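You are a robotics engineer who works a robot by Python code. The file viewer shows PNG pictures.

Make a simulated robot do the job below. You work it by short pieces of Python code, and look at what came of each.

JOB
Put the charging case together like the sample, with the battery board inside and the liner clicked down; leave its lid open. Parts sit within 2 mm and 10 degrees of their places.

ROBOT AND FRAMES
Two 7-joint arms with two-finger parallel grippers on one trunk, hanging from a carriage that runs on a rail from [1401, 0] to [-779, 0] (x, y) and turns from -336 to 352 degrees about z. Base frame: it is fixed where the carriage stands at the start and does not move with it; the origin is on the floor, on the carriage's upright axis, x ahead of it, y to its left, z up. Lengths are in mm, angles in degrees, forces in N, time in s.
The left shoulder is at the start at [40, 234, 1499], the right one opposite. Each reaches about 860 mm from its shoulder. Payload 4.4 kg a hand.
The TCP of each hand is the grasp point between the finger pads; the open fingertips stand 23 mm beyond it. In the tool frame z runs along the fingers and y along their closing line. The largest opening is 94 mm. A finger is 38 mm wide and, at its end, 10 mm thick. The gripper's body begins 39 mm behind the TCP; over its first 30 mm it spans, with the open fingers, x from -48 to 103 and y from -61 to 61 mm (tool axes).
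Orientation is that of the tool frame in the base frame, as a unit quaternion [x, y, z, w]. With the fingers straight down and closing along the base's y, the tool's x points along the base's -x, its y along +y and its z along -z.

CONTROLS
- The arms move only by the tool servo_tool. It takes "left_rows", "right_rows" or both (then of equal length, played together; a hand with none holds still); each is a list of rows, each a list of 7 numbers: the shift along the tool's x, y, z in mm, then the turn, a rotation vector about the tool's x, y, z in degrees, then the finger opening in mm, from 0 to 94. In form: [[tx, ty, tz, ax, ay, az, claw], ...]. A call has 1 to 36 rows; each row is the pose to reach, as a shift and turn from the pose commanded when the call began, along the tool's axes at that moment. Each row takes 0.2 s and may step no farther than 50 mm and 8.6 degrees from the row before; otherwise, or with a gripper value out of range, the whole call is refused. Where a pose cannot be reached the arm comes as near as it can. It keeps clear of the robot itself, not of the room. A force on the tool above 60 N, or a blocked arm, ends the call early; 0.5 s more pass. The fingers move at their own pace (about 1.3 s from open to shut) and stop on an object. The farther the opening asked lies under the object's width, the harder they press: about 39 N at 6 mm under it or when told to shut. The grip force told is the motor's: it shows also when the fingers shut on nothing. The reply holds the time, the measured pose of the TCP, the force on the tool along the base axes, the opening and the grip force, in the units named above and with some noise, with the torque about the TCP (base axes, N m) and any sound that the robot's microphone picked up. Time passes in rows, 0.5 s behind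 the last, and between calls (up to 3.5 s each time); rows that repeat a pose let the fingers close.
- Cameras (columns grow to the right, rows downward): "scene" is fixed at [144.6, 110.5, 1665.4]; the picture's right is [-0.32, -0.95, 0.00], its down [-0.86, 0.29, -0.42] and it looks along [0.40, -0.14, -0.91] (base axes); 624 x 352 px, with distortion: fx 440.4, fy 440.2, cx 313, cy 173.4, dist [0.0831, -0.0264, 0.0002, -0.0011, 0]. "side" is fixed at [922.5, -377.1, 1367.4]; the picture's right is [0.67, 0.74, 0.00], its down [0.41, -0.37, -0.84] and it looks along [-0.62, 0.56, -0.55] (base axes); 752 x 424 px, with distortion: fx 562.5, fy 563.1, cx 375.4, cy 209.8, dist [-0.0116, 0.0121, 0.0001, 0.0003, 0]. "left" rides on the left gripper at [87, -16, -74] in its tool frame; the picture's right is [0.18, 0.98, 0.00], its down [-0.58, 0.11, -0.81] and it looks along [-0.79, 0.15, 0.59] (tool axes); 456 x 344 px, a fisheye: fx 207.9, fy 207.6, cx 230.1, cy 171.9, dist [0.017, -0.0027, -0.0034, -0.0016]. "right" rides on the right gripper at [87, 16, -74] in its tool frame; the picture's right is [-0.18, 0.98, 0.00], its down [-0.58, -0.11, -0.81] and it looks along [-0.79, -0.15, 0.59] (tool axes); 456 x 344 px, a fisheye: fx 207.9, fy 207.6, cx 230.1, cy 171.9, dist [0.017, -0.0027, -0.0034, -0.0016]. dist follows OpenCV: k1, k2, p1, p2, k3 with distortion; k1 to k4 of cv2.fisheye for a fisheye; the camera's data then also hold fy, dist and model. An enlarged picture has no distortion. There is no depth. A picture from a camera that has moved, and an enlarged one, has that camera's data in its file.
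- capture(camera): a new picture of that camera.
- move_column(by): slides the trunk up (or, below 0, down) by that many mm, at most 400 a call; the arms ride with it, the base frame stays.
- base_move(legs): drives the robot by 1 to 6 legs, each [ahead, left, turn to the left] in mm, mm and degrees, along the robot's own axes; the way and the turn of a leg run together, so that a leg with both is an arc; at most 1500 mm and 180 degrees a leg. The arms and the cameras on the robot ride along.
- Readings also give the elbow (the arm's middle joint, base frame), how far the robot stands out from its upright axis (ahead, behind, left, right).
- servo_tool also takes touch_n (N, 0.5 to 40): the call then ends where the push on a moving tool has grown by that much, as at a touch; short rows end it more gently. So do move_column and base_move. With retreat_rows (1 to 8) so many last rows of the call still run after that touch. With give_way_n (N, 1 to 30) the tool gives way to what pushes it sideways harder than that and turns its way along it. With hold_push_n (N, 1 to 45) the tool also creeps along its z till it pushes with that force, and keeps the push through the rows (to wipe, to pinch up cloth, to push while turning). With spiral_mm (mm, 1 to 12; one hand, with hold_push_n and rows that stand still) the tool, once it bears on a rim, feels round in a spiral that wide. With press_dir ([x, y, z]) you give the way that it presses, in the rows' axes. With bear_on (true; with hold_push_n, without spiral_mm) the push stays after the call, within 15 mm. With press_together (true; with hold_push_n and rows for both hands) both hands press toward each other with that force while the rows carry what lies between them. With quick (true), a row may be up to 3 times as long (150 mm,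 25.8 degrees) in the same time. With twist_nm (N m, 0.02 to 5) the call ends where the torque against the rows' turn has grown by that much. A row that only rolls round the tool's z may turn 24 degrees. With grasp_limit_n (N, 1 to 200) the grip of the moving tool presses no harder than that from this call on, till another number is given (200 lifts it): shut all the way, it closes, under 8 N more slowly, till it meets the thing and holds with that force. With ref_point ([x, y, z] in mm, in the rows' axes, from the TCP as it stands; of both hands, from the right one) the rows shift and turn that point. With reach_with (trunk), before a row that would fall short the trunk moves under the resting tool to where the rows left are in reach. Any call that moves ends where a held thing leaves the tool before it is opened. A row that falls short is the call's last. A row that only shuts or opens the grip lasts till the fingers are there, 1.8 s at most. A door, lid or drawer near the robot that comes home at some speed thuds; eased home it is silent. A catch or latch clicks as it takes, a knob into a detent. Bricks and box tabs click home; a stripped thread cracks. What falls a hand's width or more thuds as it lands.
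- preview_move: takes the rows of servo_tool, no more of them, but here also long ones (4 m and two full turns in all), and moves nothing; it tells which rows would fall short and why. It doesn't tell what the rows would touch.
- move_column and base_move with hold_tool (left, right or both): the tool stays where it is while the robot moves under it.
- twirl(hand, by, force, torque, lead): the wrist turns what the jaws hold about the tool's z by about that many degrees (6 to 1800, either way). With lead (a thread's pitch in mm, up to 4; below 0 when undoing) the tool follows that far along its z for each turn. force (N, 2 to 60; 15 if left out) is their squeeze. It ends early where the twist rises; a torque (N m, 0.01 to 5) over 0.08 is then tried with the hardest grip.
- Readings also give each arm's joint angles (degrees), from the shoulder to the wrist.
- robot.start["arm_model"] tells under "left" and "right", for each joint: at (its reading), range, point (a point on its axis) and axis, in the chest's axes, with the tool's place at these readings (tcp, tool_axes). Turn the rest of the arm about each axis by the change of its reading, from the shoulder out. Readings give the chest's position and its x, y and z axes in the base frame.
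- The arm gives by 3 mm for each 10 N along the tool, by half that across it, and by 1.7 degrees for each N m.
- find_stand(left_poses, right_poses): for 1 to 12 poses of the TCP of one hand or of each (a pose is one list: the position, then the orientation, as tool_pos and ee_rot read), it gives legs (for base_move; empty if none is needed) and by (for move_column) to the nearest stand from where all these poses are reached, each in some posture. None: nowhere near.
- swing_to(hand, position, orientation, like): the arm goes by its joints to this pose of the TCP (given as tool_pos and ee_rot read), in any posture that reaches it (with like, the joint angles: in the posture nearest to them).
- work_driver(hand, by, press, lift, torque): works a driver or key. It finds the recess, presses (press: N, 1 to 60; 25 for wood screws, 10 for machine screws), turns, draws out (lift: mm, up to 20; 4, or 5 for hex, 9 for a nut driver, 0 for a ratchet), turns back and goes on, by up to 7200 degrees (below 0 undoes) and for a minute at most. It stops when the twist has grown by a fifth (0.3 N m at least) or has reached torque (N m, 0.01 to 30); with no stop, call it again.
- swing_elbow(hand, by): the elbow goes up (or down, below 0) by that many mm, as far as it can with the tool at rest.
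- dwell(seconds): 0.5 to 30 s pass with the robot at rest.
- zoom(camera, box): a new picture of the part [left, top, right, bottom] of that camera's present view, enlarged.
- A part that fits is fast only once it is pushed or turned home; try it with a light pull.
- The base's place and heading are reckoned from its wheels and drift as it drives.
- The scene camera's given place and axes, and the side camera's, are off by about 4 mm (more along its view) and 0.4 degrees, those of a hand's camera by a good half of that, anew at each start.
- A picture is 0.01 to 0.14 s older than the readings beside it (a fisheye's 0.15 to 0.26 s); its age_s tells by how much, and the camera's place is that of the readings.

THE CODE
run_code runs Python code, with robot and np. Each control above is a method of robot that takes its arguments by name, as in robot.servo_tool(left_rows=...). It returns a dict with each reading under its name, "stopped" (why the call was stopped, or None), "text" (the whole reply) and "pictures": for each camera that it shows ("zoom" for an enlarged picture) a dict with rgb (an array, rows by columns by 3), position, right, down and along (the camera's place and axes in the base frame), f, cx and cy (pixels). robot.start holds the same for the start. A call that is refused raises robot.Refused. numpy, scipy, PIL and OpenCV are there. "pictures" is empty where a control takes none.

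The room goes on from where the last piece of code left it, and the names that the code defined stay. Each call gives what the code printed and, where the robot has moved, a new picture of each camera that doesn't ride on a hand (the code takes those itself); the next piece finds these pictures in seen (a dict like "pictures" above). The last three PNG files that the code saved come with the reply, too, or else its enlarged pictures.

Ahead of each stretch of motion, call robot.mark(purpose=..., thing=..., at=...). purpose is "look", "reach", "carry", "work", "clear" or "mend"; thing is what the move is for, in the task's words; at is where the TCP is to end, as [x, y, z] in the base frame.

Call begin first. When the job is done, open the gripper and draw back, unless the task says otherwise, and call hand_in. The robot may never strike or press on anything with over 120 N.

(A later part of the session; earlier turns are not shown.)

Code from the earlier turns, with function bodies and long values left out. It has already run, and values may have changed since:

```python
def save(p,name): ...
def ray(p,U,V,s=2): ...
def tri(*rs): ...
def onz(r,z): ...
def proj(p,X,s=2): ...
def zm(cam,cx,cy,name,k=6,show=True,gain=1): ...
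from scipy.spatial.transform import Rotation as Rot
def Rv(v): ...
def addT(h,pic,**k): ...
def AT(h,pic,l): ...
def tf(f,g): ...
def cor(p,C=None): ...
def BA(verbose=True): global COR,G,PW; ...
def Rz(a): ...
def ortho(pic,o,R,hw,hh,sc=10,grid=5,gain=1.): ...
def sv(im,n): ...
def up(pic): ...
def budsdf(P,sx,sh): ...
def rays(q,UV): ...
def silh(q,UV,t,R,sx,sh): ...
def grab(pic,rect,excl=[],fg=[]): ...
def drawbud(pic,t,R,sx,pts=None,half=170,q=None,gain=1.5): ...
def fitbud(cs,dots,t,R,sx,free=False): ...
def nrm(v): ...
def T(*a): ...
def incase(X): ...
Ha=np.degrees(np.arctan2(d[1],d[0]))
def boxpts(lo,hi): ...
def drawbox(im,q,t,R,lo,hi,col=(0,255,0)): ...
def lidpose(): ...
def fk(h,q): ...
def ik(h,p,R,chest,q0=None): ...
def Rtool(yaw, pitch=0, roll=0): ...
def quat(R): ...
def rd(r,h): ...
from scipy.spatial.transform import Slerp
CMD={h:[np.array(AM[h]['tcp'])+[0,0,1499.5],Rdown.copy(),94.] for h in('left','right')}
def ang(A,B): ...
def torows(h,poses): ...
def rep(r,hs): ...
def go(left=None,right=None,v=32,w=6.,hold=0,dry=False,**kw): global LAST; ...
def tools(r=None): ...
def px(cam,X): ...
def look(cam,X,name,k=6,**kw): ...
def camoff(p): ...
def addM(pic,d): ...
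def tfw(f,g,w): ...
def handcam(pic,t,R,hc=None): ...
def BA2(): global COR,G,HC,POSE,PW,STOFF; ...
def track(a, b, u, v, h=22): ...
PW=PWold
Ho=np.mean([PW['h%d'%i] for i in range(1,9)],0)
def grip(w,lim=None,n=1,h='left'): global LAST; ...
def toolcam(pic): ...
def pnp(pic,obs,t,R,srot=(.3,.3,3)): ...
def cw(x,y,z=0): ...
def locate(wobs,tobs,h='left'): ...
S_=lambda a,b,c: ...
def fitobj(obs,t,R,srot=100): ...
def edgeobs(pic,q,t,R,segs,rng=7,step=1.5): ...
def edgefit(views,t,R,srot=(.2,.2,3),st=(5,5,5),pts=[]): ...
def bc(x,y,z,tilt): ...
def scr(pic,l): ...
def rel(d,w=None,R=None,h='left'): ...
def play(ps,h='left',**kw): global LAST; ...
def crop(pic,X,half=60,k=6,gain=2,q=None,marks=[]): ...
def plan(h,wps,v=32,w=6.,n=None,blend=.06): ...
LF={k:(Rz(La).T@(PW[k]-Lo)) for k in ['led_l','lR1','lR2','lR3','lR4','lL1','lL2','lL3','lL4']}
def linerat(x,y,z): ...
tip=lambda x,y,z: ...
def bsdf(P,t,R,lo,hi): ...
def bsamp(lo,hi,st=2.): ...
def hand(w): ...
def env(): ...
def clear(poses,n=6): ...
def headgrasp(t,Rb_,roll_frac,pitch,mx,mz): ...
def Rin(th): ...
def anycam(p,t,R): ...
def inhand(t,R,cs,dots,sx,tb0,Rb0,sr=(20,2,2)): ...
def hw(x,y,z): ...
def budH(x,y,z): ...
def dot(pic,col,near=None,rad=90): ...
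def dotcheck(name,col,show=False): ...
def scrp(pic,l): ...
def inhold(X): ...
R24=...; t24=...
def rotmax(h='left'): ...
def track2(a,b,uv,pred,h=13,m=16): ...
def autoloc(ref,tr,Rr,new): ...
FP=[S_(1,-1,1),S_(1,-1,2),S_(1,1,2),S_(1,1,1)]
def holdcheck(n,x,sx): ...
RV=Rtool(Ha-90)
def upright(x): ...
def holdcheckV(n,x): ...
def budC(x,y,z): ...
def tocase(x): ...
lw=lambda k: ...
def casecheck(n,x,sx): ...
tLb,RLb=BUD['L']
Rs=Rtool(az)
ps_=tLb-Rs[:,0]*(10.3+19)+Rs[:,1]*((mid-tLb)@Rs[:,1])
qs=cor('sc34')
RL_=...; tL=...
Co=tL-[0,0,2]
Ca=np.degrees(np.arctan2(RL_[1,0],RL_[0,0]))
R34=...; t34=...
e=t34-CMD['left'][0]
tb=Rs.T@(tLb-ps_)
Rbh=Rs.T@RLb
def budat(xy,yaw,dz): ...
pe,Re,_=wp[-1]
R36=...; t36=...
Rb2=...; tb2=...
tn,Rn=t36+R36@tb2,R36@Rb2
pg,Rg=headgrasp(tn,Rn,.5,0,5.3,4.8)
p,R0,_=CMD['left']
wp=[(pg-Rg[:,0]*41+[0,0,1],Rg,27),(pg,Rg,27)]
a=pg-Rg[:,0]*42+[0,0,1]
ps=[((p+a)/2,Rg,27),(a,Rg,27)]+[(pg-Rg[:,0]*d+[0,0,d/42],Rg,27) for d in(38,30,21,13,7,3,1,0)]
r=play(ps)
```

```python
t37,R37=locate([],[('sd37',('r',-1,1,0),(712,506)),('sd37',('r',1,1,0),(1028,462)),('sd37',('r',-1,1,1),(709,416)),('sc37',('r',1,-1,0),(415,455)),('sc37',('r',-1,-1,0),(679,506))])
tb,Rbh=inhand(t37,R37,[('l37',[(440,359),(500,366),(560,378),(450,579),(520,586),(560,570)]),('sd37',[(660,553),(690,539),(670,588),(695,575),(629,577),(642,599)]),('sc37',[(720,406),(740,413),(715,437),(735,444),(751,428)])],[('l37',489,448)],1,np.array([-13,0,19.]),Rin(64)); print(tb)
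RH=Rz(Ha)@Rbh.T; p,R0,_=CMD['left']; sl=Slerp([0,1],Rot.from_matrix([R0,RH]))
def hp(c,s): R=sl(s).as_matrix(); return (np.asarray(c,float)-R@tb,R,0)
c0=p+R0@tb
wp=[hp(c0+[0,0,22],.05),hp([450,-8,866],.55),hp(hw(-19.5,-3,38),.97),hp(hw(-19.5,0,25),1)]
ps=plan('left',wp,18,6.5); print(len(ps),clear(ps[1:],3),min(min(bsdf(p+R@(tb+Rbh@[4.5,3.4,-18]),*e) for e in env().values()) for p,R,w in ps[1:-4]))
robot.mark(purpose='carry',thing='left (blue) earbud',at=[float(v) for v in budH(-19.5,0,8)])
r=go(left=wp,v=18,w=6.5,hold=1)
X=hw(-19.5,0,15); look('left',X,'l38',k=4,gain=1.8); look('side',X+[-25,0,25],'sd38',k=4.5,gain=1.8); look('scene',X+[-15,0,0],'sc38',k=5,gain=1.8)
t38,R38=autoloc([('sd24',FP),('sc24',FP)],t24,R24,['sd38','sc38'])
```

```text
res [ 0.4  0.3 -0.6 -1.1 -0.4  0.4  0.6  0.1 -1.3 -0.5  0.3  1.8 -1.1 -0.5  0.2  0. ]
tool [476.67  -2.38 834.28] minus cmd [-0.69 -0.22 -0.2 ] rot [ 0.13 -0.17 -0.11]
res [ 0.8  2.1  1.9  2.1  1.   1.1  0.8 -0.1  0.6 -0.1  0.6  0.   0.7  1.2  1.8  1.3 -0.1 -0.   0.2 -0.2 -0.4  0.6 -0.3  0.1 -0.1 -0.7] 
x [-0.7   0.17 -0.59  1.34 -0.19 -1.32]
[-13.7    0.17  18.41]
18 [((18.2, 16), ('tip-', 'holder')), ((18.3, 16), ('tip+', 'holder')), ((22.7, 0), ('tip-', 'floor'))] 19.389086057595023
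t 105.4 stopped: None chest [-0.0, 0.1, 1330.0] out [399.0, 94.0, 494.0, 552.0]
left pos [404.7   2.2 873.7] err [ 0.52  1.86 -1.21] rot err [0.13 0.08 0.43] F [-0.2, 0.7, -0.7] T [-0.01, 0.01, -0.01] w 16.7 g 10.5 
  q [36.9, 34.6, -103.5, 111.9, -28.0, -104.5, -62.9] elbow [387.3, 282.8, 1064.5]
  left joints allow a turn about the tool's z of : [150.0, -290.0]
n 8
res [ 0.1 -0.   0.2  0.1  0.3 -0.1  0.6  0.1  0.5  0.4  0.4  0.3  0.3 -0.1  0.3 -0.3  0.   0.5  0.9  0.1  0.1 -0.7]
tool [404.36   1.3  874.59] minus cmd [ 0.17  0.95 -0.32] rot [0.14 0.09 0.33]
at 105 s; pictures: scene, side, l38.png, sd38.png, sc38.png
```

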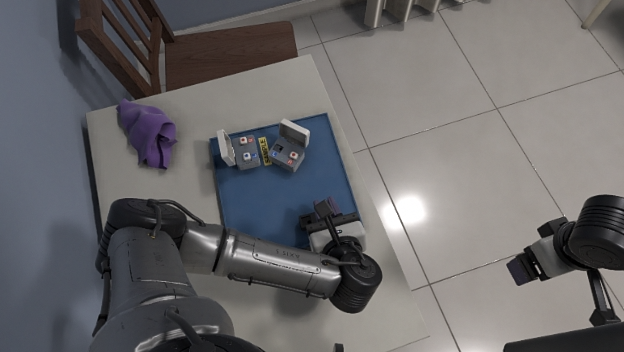

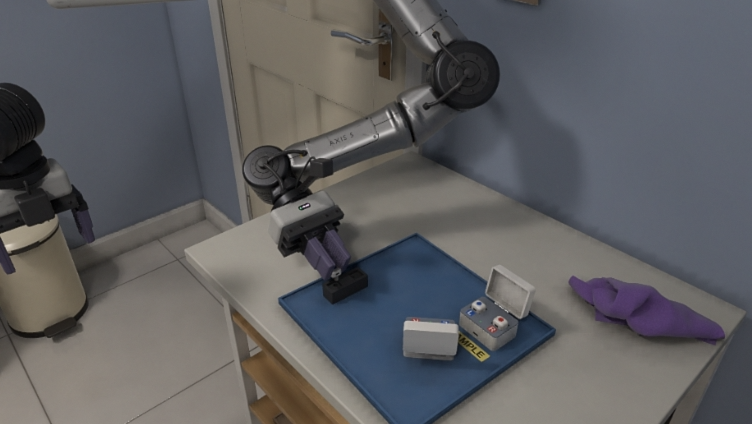

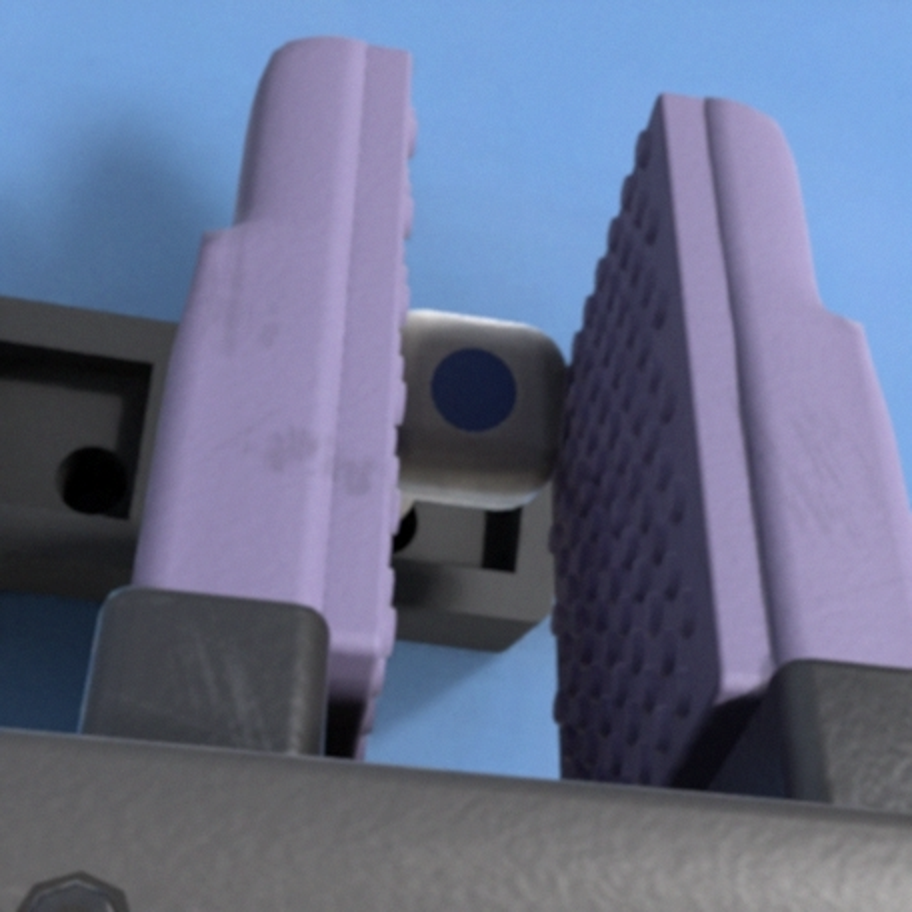

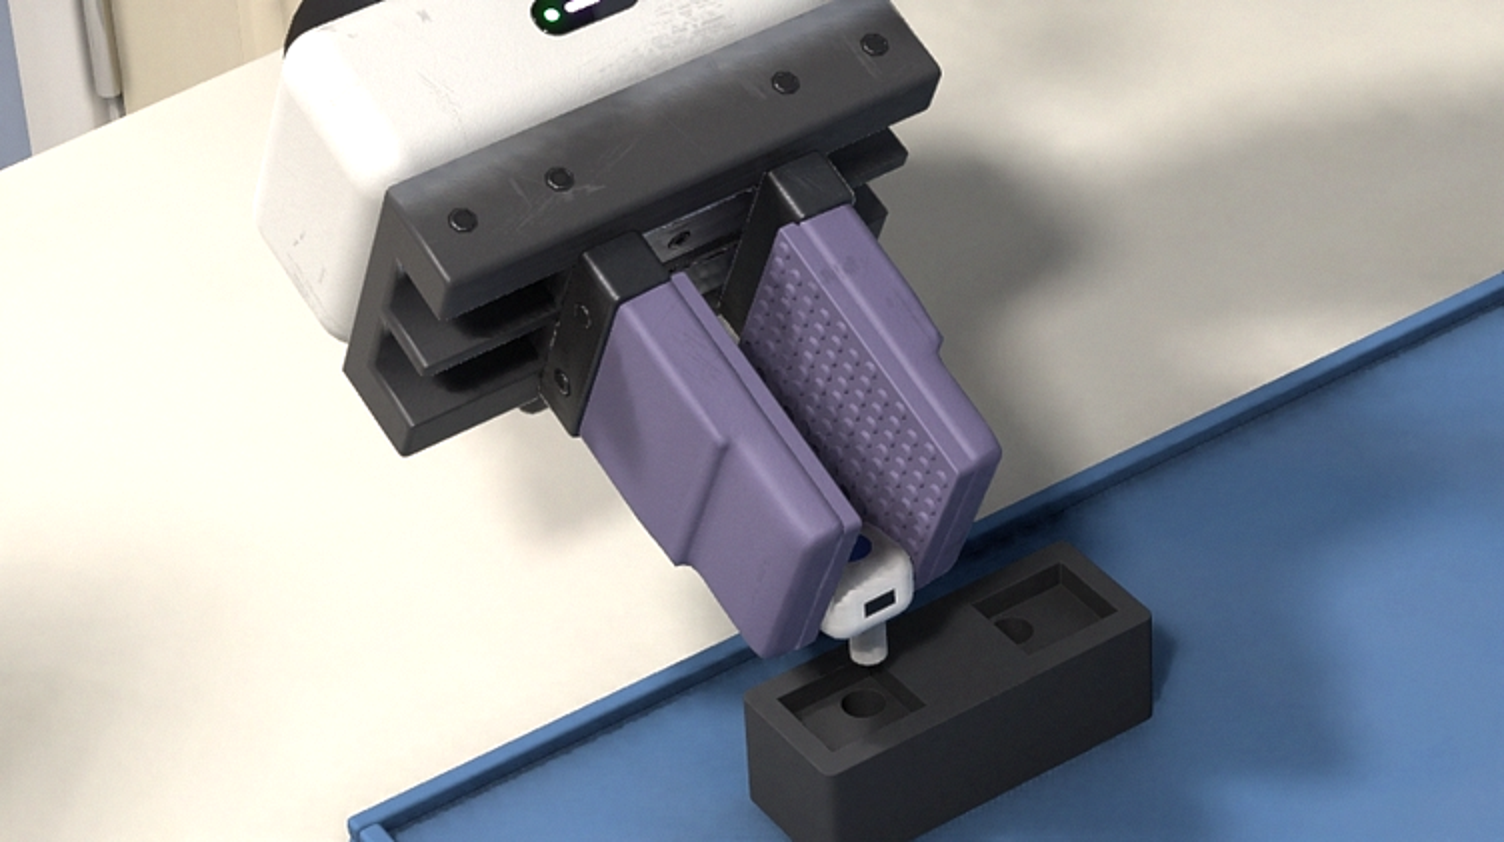

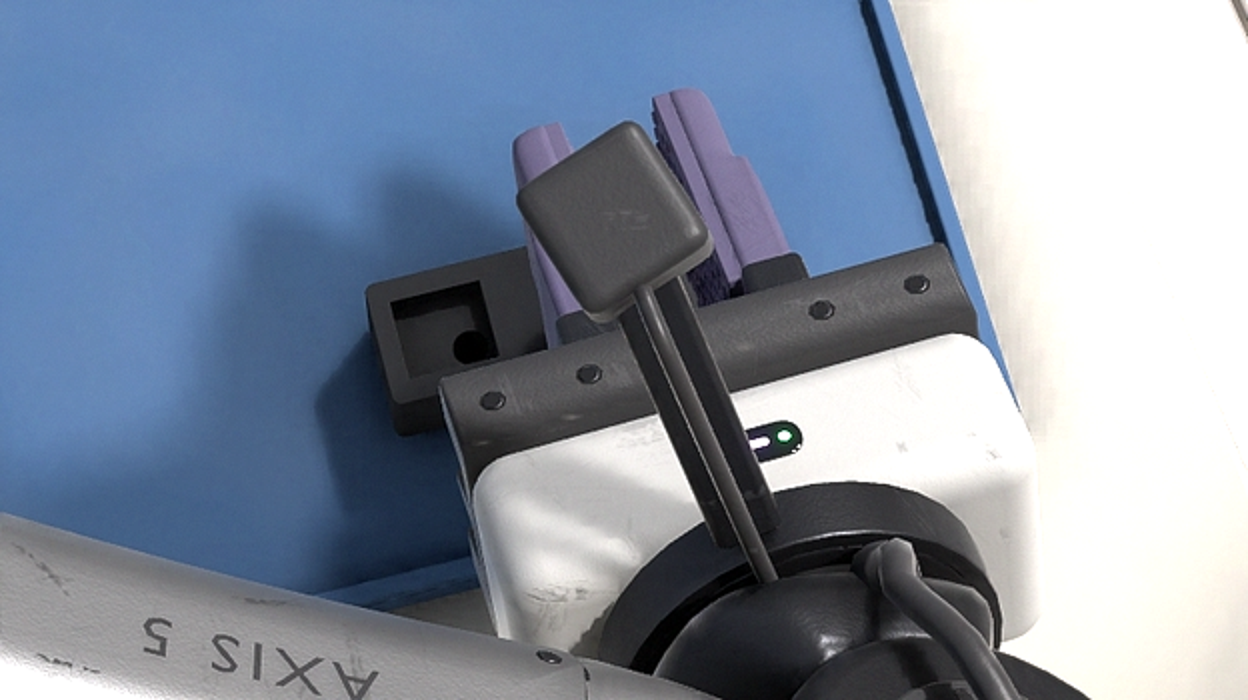

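```python
tb2,Rb2=inhand(t38,R38,[('l38',[(430,310),(480,316),(530,325),(440,503),(500,508),(535,495),(410,507)]),('sd38',[(850,645),(850,655),(886,632),(887,650),(869,667),(913,585),(905,610),(840,639),(890,538)])],[('l38',473,389)],1,tb,Rbh,sr=(2,1.5,1.5))
c=t38+R38@tb2; Rw=R38@Rb2; s=inhold(c+Rw@[4.5,3.4,-20])
print('head',inhold(c),'stem tip',s,np.degrees(Rot.from_matrix(Rz(Ha).T@Rw).as_rotvec()))
print('h7',proj(handcam('l38',t38,R38),PW['h7'])-[515,573],'L hole',inhold(onz(ray(cor('sd38'),863,703),Ho[2]-5)))
tb,Rbh=tb2,Rb2; HOLE=np.array([-15.05,3.4])
s0=inhold(budH(-19.5,0,20)+RH@(tb+Rbh@[4.5,3.4,-20])); x,y=np.array([-19.5,0])-(s0[:2]-HOLE)-[.4,0]; print(x,y)
r=play([(budH(x,y,z),RH,0) for z in[23.5,21.5,19.8,18.7,18.1,18]])
s=holdcheck(39,-19.5,1); e=s[:2]-HOLE
if np.linalg.norm(e)<1.3:
    x,y=np.array([x,y])-.6*e
    r=play([(budH(x,y,z),RH,0) for z in[17.5,16.7,15.8,14.8,13.5,12,10.4,9.1,8.3,7.9]],touch_n=4)
    s=holdcheck(40,-19.5,1)
```

```text
res [ 0.2  1.2  0.9  1.8  0.2  0.7 -0.4 -0.4  0.4 -0.2 -0.2  0.2  0.4  0.3  0.3  1.2 -0.1  0.5 -0.1  0.  -0.1  0.1 -0.5  0.1  0.1] 
x [ 0.1  -0.03  0.19 -0.93  0.15  0.16]
head [-18.39  -0.28  24.67] stem tip [-13.92   2.87   4.62] [-0.83  0.02  0.49]
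h7 [0.92 1.22] L hole [-15.2   3.4  -5. ]
-19.88744194043202 0.31330402528917967
t 106.7 stopped: None chest [-0.1, 0.2, 1330.0] out [398.0, 94.0, 491.0, 552.0]
left pos [403.6   1.  868.4] err [-0.02  1.04  0.49] rot err [0.03 0.09 0.37] F [0.3, 0.2, 1.0] T [0.03, 0.02, 0.01] w 16.7 g 10.7 
  q [36.4, 34.1, -103.6, 110.7, -28.2, -104.1, -62.3] elbow [386.7, 281.6, 1060.7]
  left joints allow a turn about the tool's z of : [150.0, -290.0]
n 8
res [-0.2  0.  -0.   0.3  0.3 -0.4  0.3 -0.1  0.4  0.2  0.1  0.2 -0.  -0.1  0.1 -0.3 -0.1  1.  -0.4  0.2 -0.1 -0.5]
tool [403.14   0.56 868.02] minus cmd [-0.49  0.6   0.11] rot [0.06 0.08 0.29]
head [-19.25   0.87  18.1 ] stem tip [-14.81   4.01  -1.96]
t 109.1 stopped: None chest [-0.1, 0.2, 1330.0] out [398.0, 94.0, 488.0, 552.0]
left pos [403.5   0.3 858.4] err [-0.48  0.52  0.59] rot err [0.03 0.09 0.37] F [0.7, -0.1, 0.3] T [0.01, -0.02, 0.01] w 16.7 g 11.1 
  q [35.8, 33.7, -103.6, 108.8, -28.5, -103.0, -61.4] elbow [382.2, 282.0, 1058.5]
  left joints allow a turn about the tool's z of : [150.0, -290.0]
n 8
res [-0.   0.2 -0.2 -0.   0.4 -0.   0.3 -0.3  0.3  0.3  0.2  0.2  0.1 -0.2  0.2 -0.3  0.5  1.8 -0.5  0.2  0.  -0.5]
tool [403.65   0.63 857.91] minus cmd [-0.33  0.85  0.1 ] rot [0.06 0.09 0.29]
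head [-19.14   0.37   7.98] stem tip [-14.7    3.51 -12.07]
at 109 s; pictures: scene, side, sd39.png, l40.png, sd40.png
```

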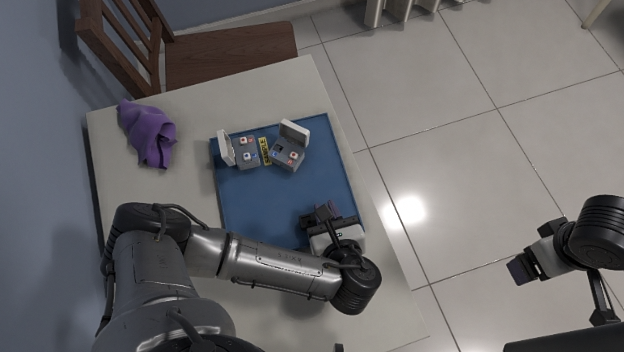

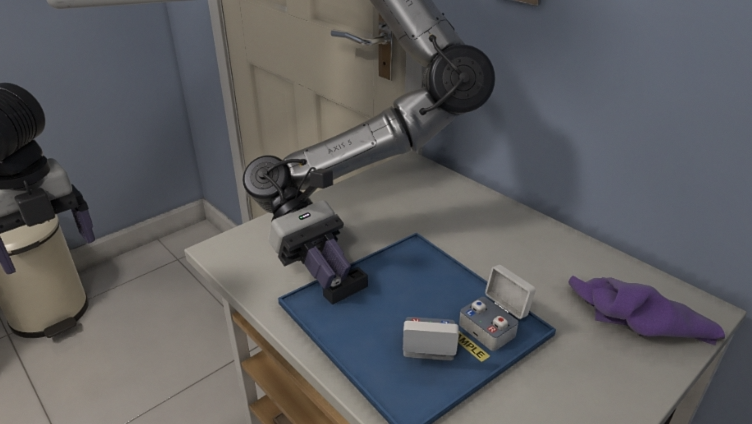

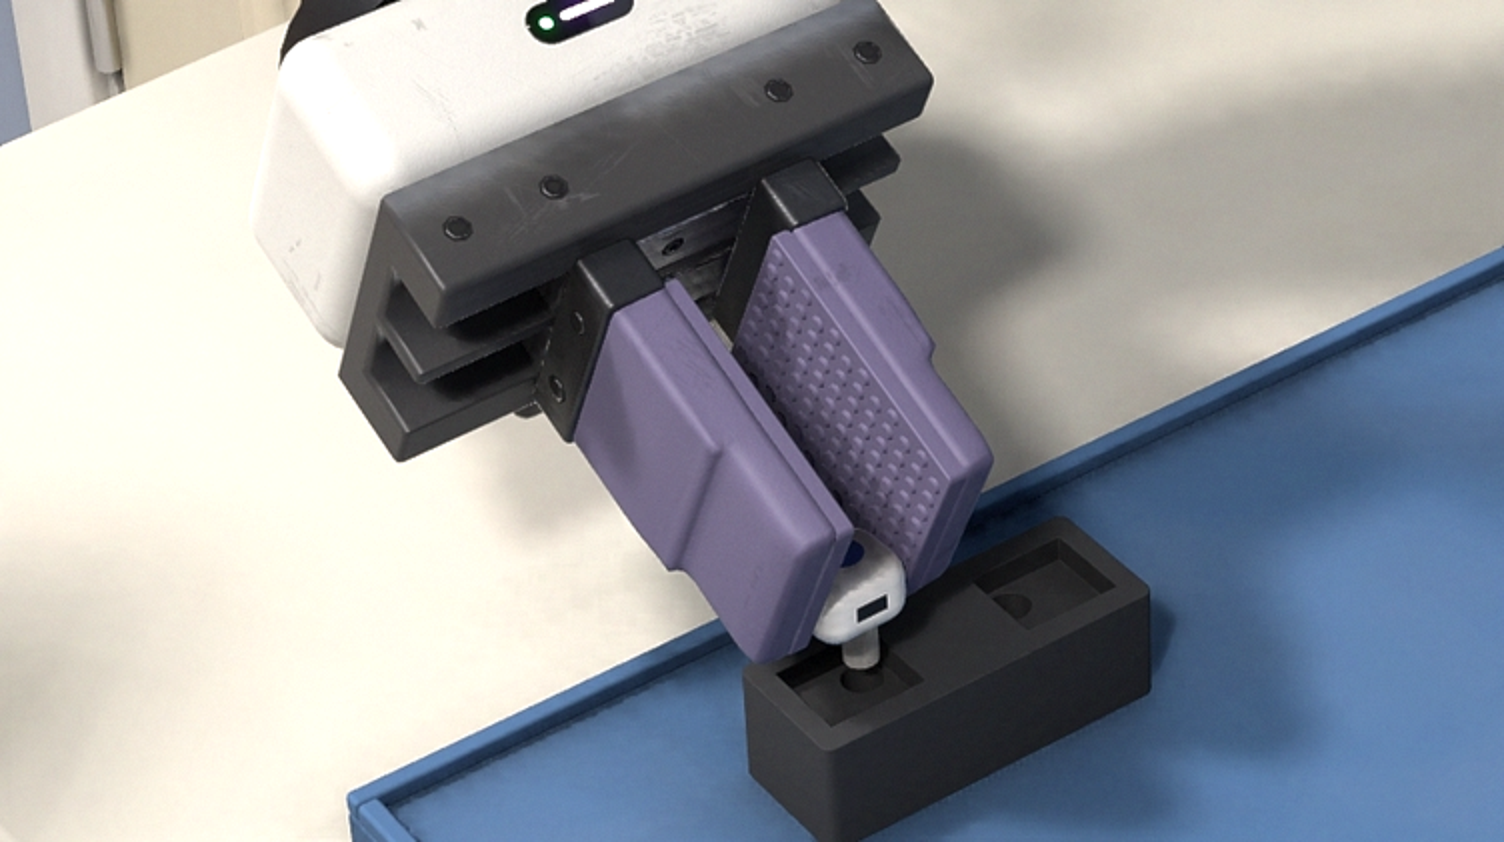

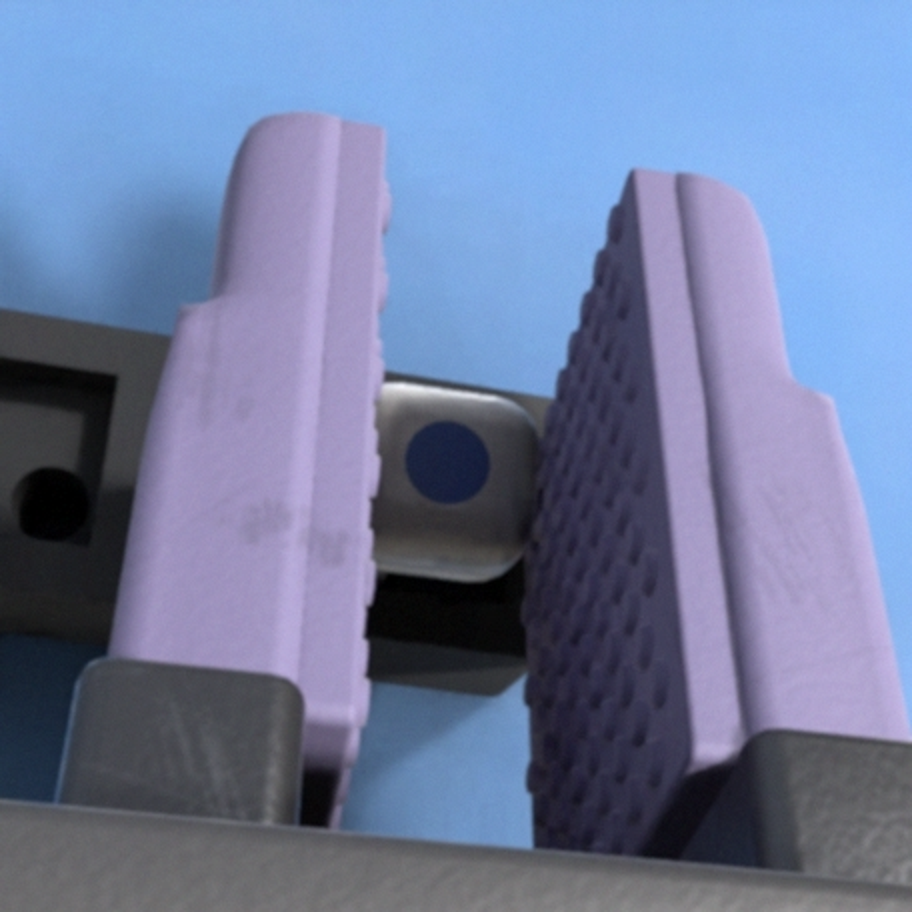

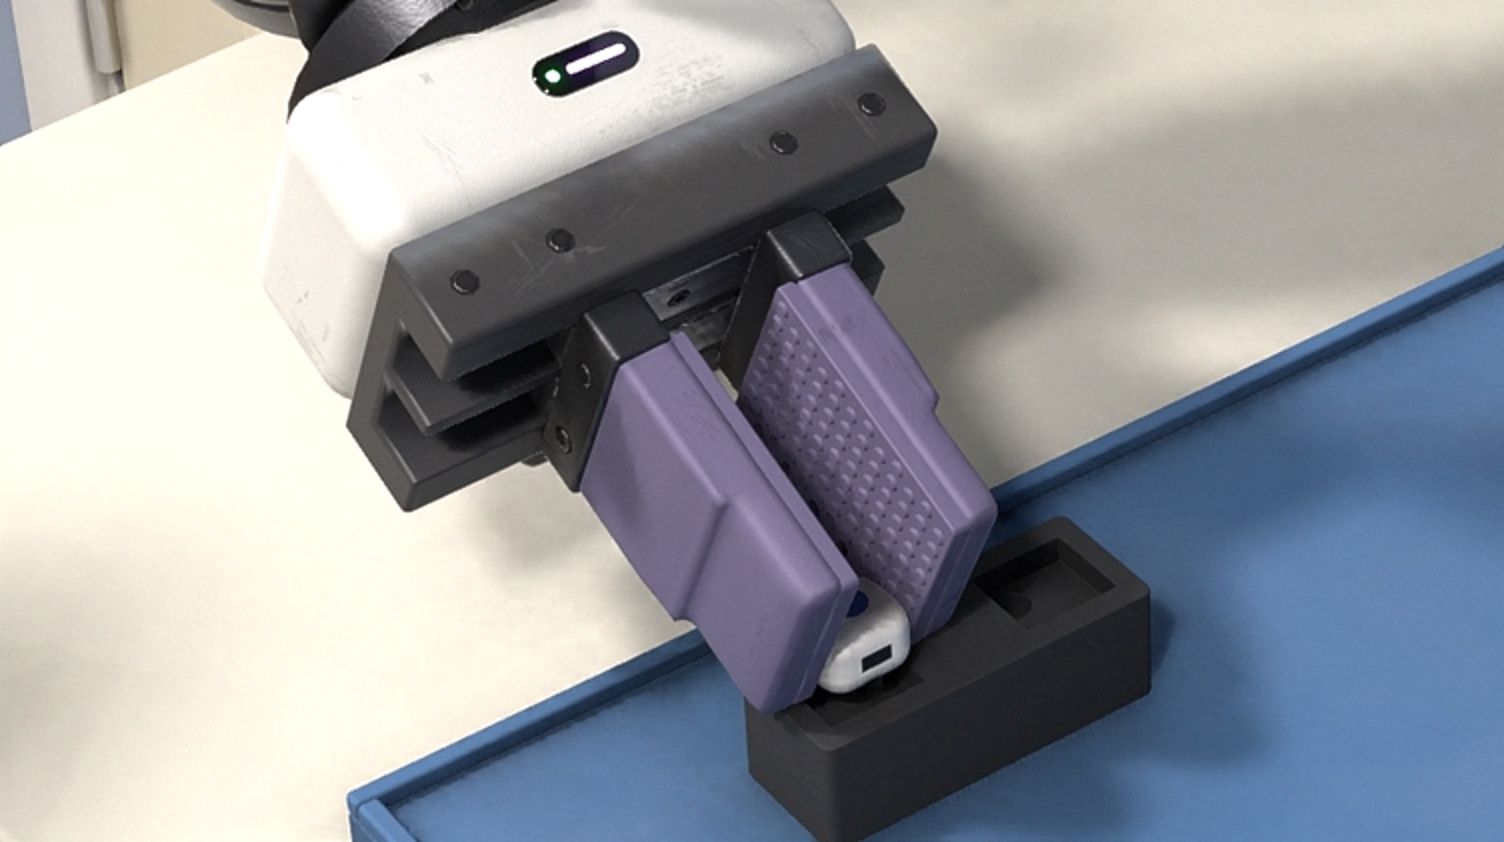

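```python
robot.mark(purpose='reach',thing='left (blue) earbud, from above',at=[float(v) for v in hw(-19.5,0,23.5)])
grip(25)
wp=upright(-19.9); print(clear(plan('left',wp,15,6),3))
r=go(left=wp,v=15,w=6)
t41,R41=holdcheckV(41,-19.5)
q=handcam('l41',t41,R41); P=hw(-19.5,0,8); uv,a=dot('l41','b',proj(q,P),70); d=uv-proj(q,P); print('dot px',d,a)
if np.linalg.norm(d)<16:
    r=play([(hw(-19.9,0,23+z),RV,25) for z in(4.0,2.4,1.3,.7,.5)],touch_n=4)
    grip(0,12,2)
    t42,R42=holdcheckV(42,-19.5)
```

```text
t 109.9 stopped: None chest [-0.1, 0.1, 1330.0] out [400.0, 94.0, 489.0, 552.0]
left pos [403.4   0.5 858.4] err [-0.58  0.72  0.59] rot err [ 0.11 -0.07  0.02] F [0.3, -0.6, 0.5] T [0.02, -0.03, -0.04] w 24.9 g 0.0 
  q [35.9, 33.8, -103.9, 108.9, -28.7, -102.6, -61.5] elbow [380.9, 281.3, 1057.5]
  left_mean force : [-0.08, -0.22, 0.28]
  right_mean force : [-0.14, 0.16, 0.01]
  left joints allow a turn about the tool's z of : [150.0, -290.0]
[((2.1, 0), ('tip-', 'holder')), ((2.2, 0), ('tip+', 'holder')), ((11.8, 0), ('fin+', 'holder'))]
t 113.1 stopped: None chest [-0.2, -0.3, 1330.1] out [479.0, 94.0, 531.0, 552.0]
left pos [414.2   0.2 858.5] err [-0.94  1.09  0.22] rot err [ 0.21 -0.47  0.03] F [-0.3, 0.0, 0.3] T [0.0, 0.0, 0.01] w 24.9 g 0.1 
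  q [44.4, 42.2, -86.3, 109.0, 48.3, -76.6, -88.0] elbow [426.5, 314.4, 1117.0]
  left joints allow a turn about the tool's z of : [110.0, -330.0]
n 4
res [-0.2 -0.1 -0.1  0.3 -0.1 -0.2 -0.3 -0.1  0.6  0.5  0.1 -0.1  0.1  0.3]
tool [414.45  -0.7  858.55] minus cmd [-0.69  0.19  0.27] rot [ 0.2  -0.46  0.07]
tips [-19.67   0.52   5.77]
dot px [6.33 9.03] 4177
t 114.3 stopped: None chest [-0.2, -0.3, 1330.1] out [479.0, 94.0, 530.0, 552.0]
left pos [415.2  -0.3 853.5] err [0.06 0.59 0.22] rot err [ 0.21 -0.47  0.03] F [-0.2, -0.1, -0.3] T [0.02, 0.0, -0.04] w 24.9 g 0.0 
  q [44.1, 42.0, -86.5, 108.2, 48.0, -76.1, -88.2] elbow [424.1, 311.0, 1115.1]
  left joints allow a turn about the tool's z of : [110.0, -330.0]
t 115.7 stopped: None chest [-0.2, -0.3, 1330.1] out [479.0, 94.0, 529.0, 552.0]
left pos [414.9  -0.2 854. ] err [-0.24  0.69  0.72] rot err [ 0.33 -0.36  0.15] F [-0.6, -0.1, 0.3] T [0.02, -0.02, 0.01] w 16.9 g 10.4 
  q [44.0, 41.9, -86.5, 108.2, 47.9, -76.0, -88.1] elbow [425.0, 307.7, 1115.9]
  left_mean force : [0.05, 0.02, 0.18]
  right_mean force : [0.01, -0.12, -0.19]
  left joints allow a turn about the tool's z of : [110.0, -330.0]
n 5
res [-0.1 -0.3  0.   0.2 -0.  -0.  -0.1  0.3  0.2 -0.5 -0.2  1.1 -0.8 -0.2 -0.  -0.1]
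tool [414.37  -0.5  853.16] minus cmd [-0.77  0.39 -0.12] rot [ 0.3  -0.36  0.13]
tips [-19.44   0.67   0.38]
at 116 s; pictures: scene, side, sd41.png, l42.png, sd42.png
```

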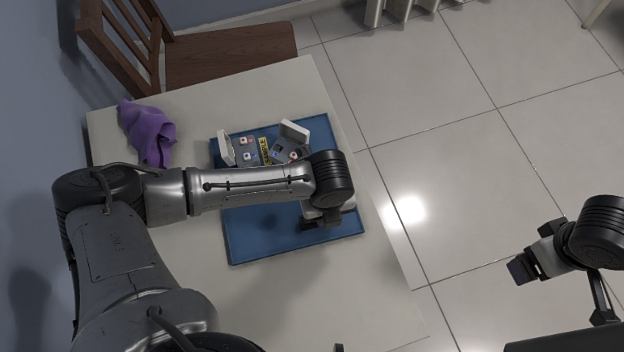

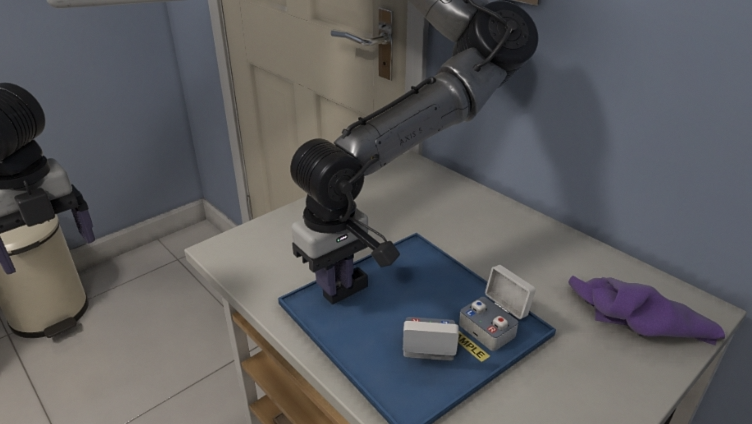

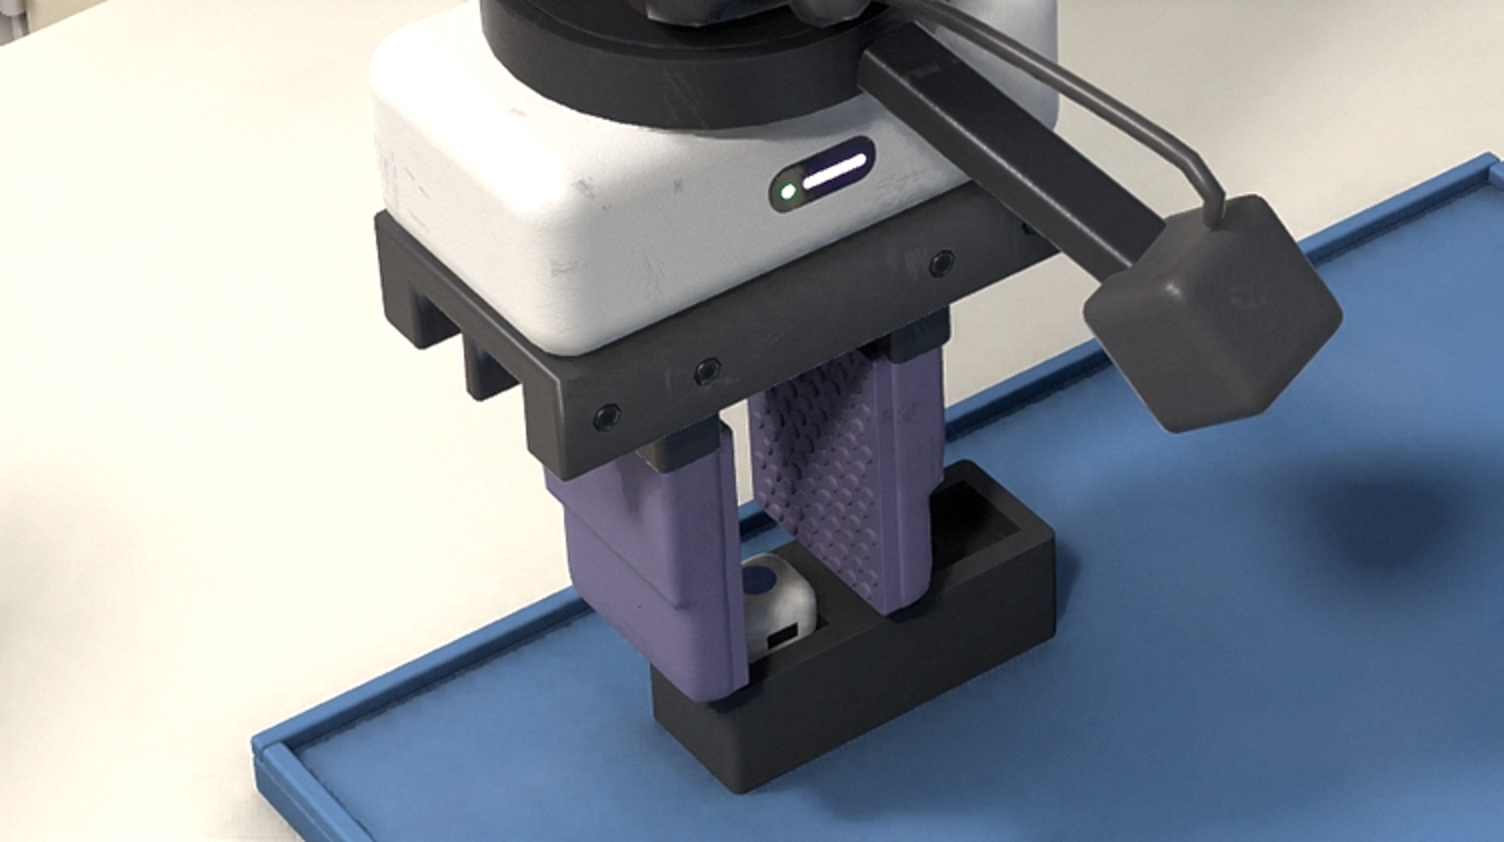

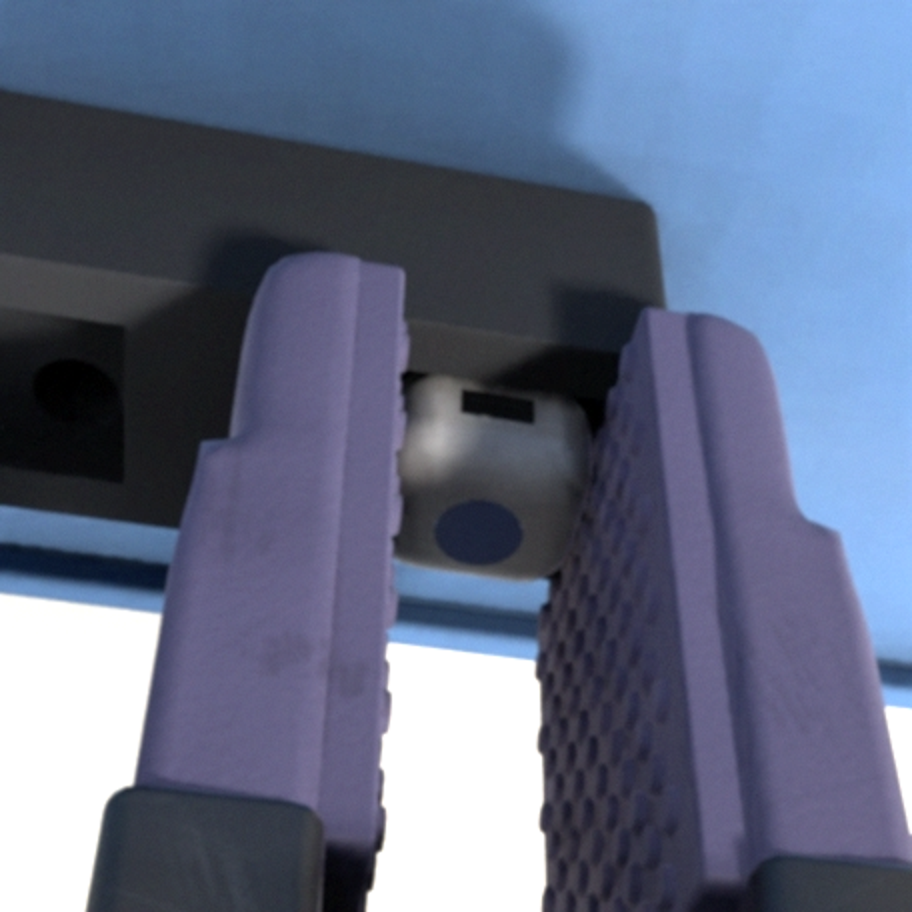

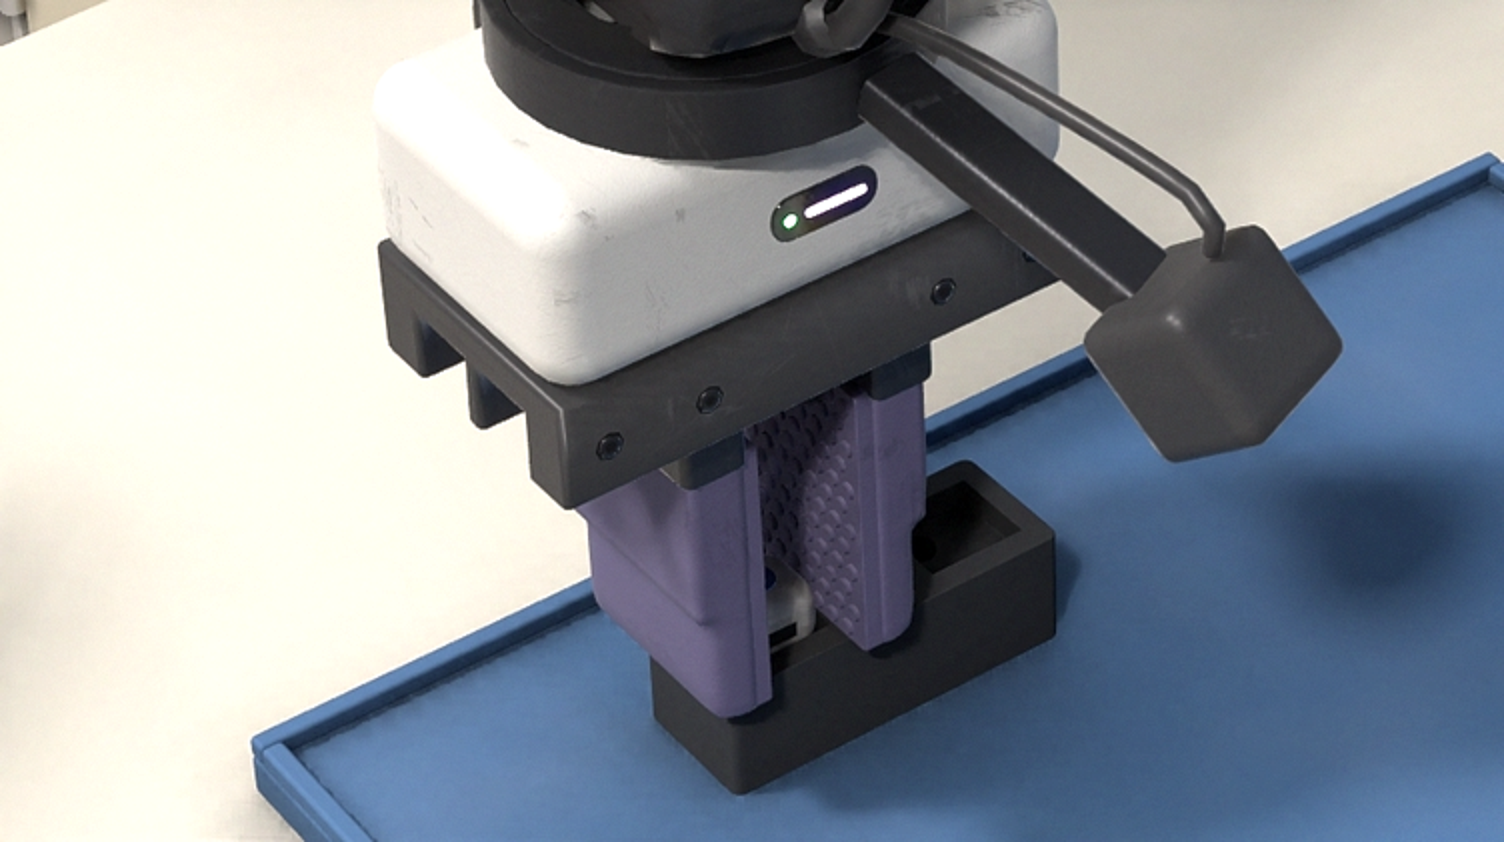

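```python
tb=np.array([.3,0,21.7]); Rbh=Rin(0)
robot.mark(purpose='carry',thing='left (blue) earbud',at=[float(v) for v in budC(-19.5,0,1.8)])
p0,R0,_=CMD['left']; lift=[(p0+[0,0,z],R0,0) for z in(3,9,17,25)]
CMD['left']=list(lift[-1]); wp=tocase(-19.5); wp[0]=(lift[-1][0]+[10,2,12],Rtool(8),0); ps=plan('left',wp,20,7.5); CMD['left']=[p0,R0,0]
c=clear(ps,3); print(c,len(ps)); ps=lift+ps+[ps[-1]]
pv=robot.preview_move(left_rows=torows('left',ps))['text']; print(pv)
if c[0][0][0]>3 and 'every row' in pv:
    r=play(ps)
    X=cw(-19.5,0,15); look('left',X,'l43',k=3.6,gain=1.5); look('side',Co+[0,0,70],'sd43',k=4,gain=1.5); look('scene',Co+[0,0,30],'sc43',k=6,gain=1.5)
```

```text
[((10.5, 21), ('tip+', 'lid')), ((10.5, 21), ('tip-', 'lid')), ((14.3, 21), ('fin+', 'lid'))] 22
every row is in reach
t 121.3 stopped: None chest [-0.3, 0.7, 1328.0] out [567.0, 94.0, 545.0, 552.0]
left pos [590.8  45.5 882.1] err [1.09 0.61 0.94] rot err [ 0.16 -0.2  -0.02] F [0.7, 0.3, -0.6] T [0.03, 0.01, 0.0] w 16.9 g 10.3 
  q [38.3, 41.1, -56.5, 86.0, 53.5, -82.6, 13.4] elbow [412.3, 313.4, 1104.7]
  left joints allow a turn about the tool's z of : [190.0, -220.0]
at 121 s; pictures: scene, side, l43.png, sd43.png, sc43.png
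```

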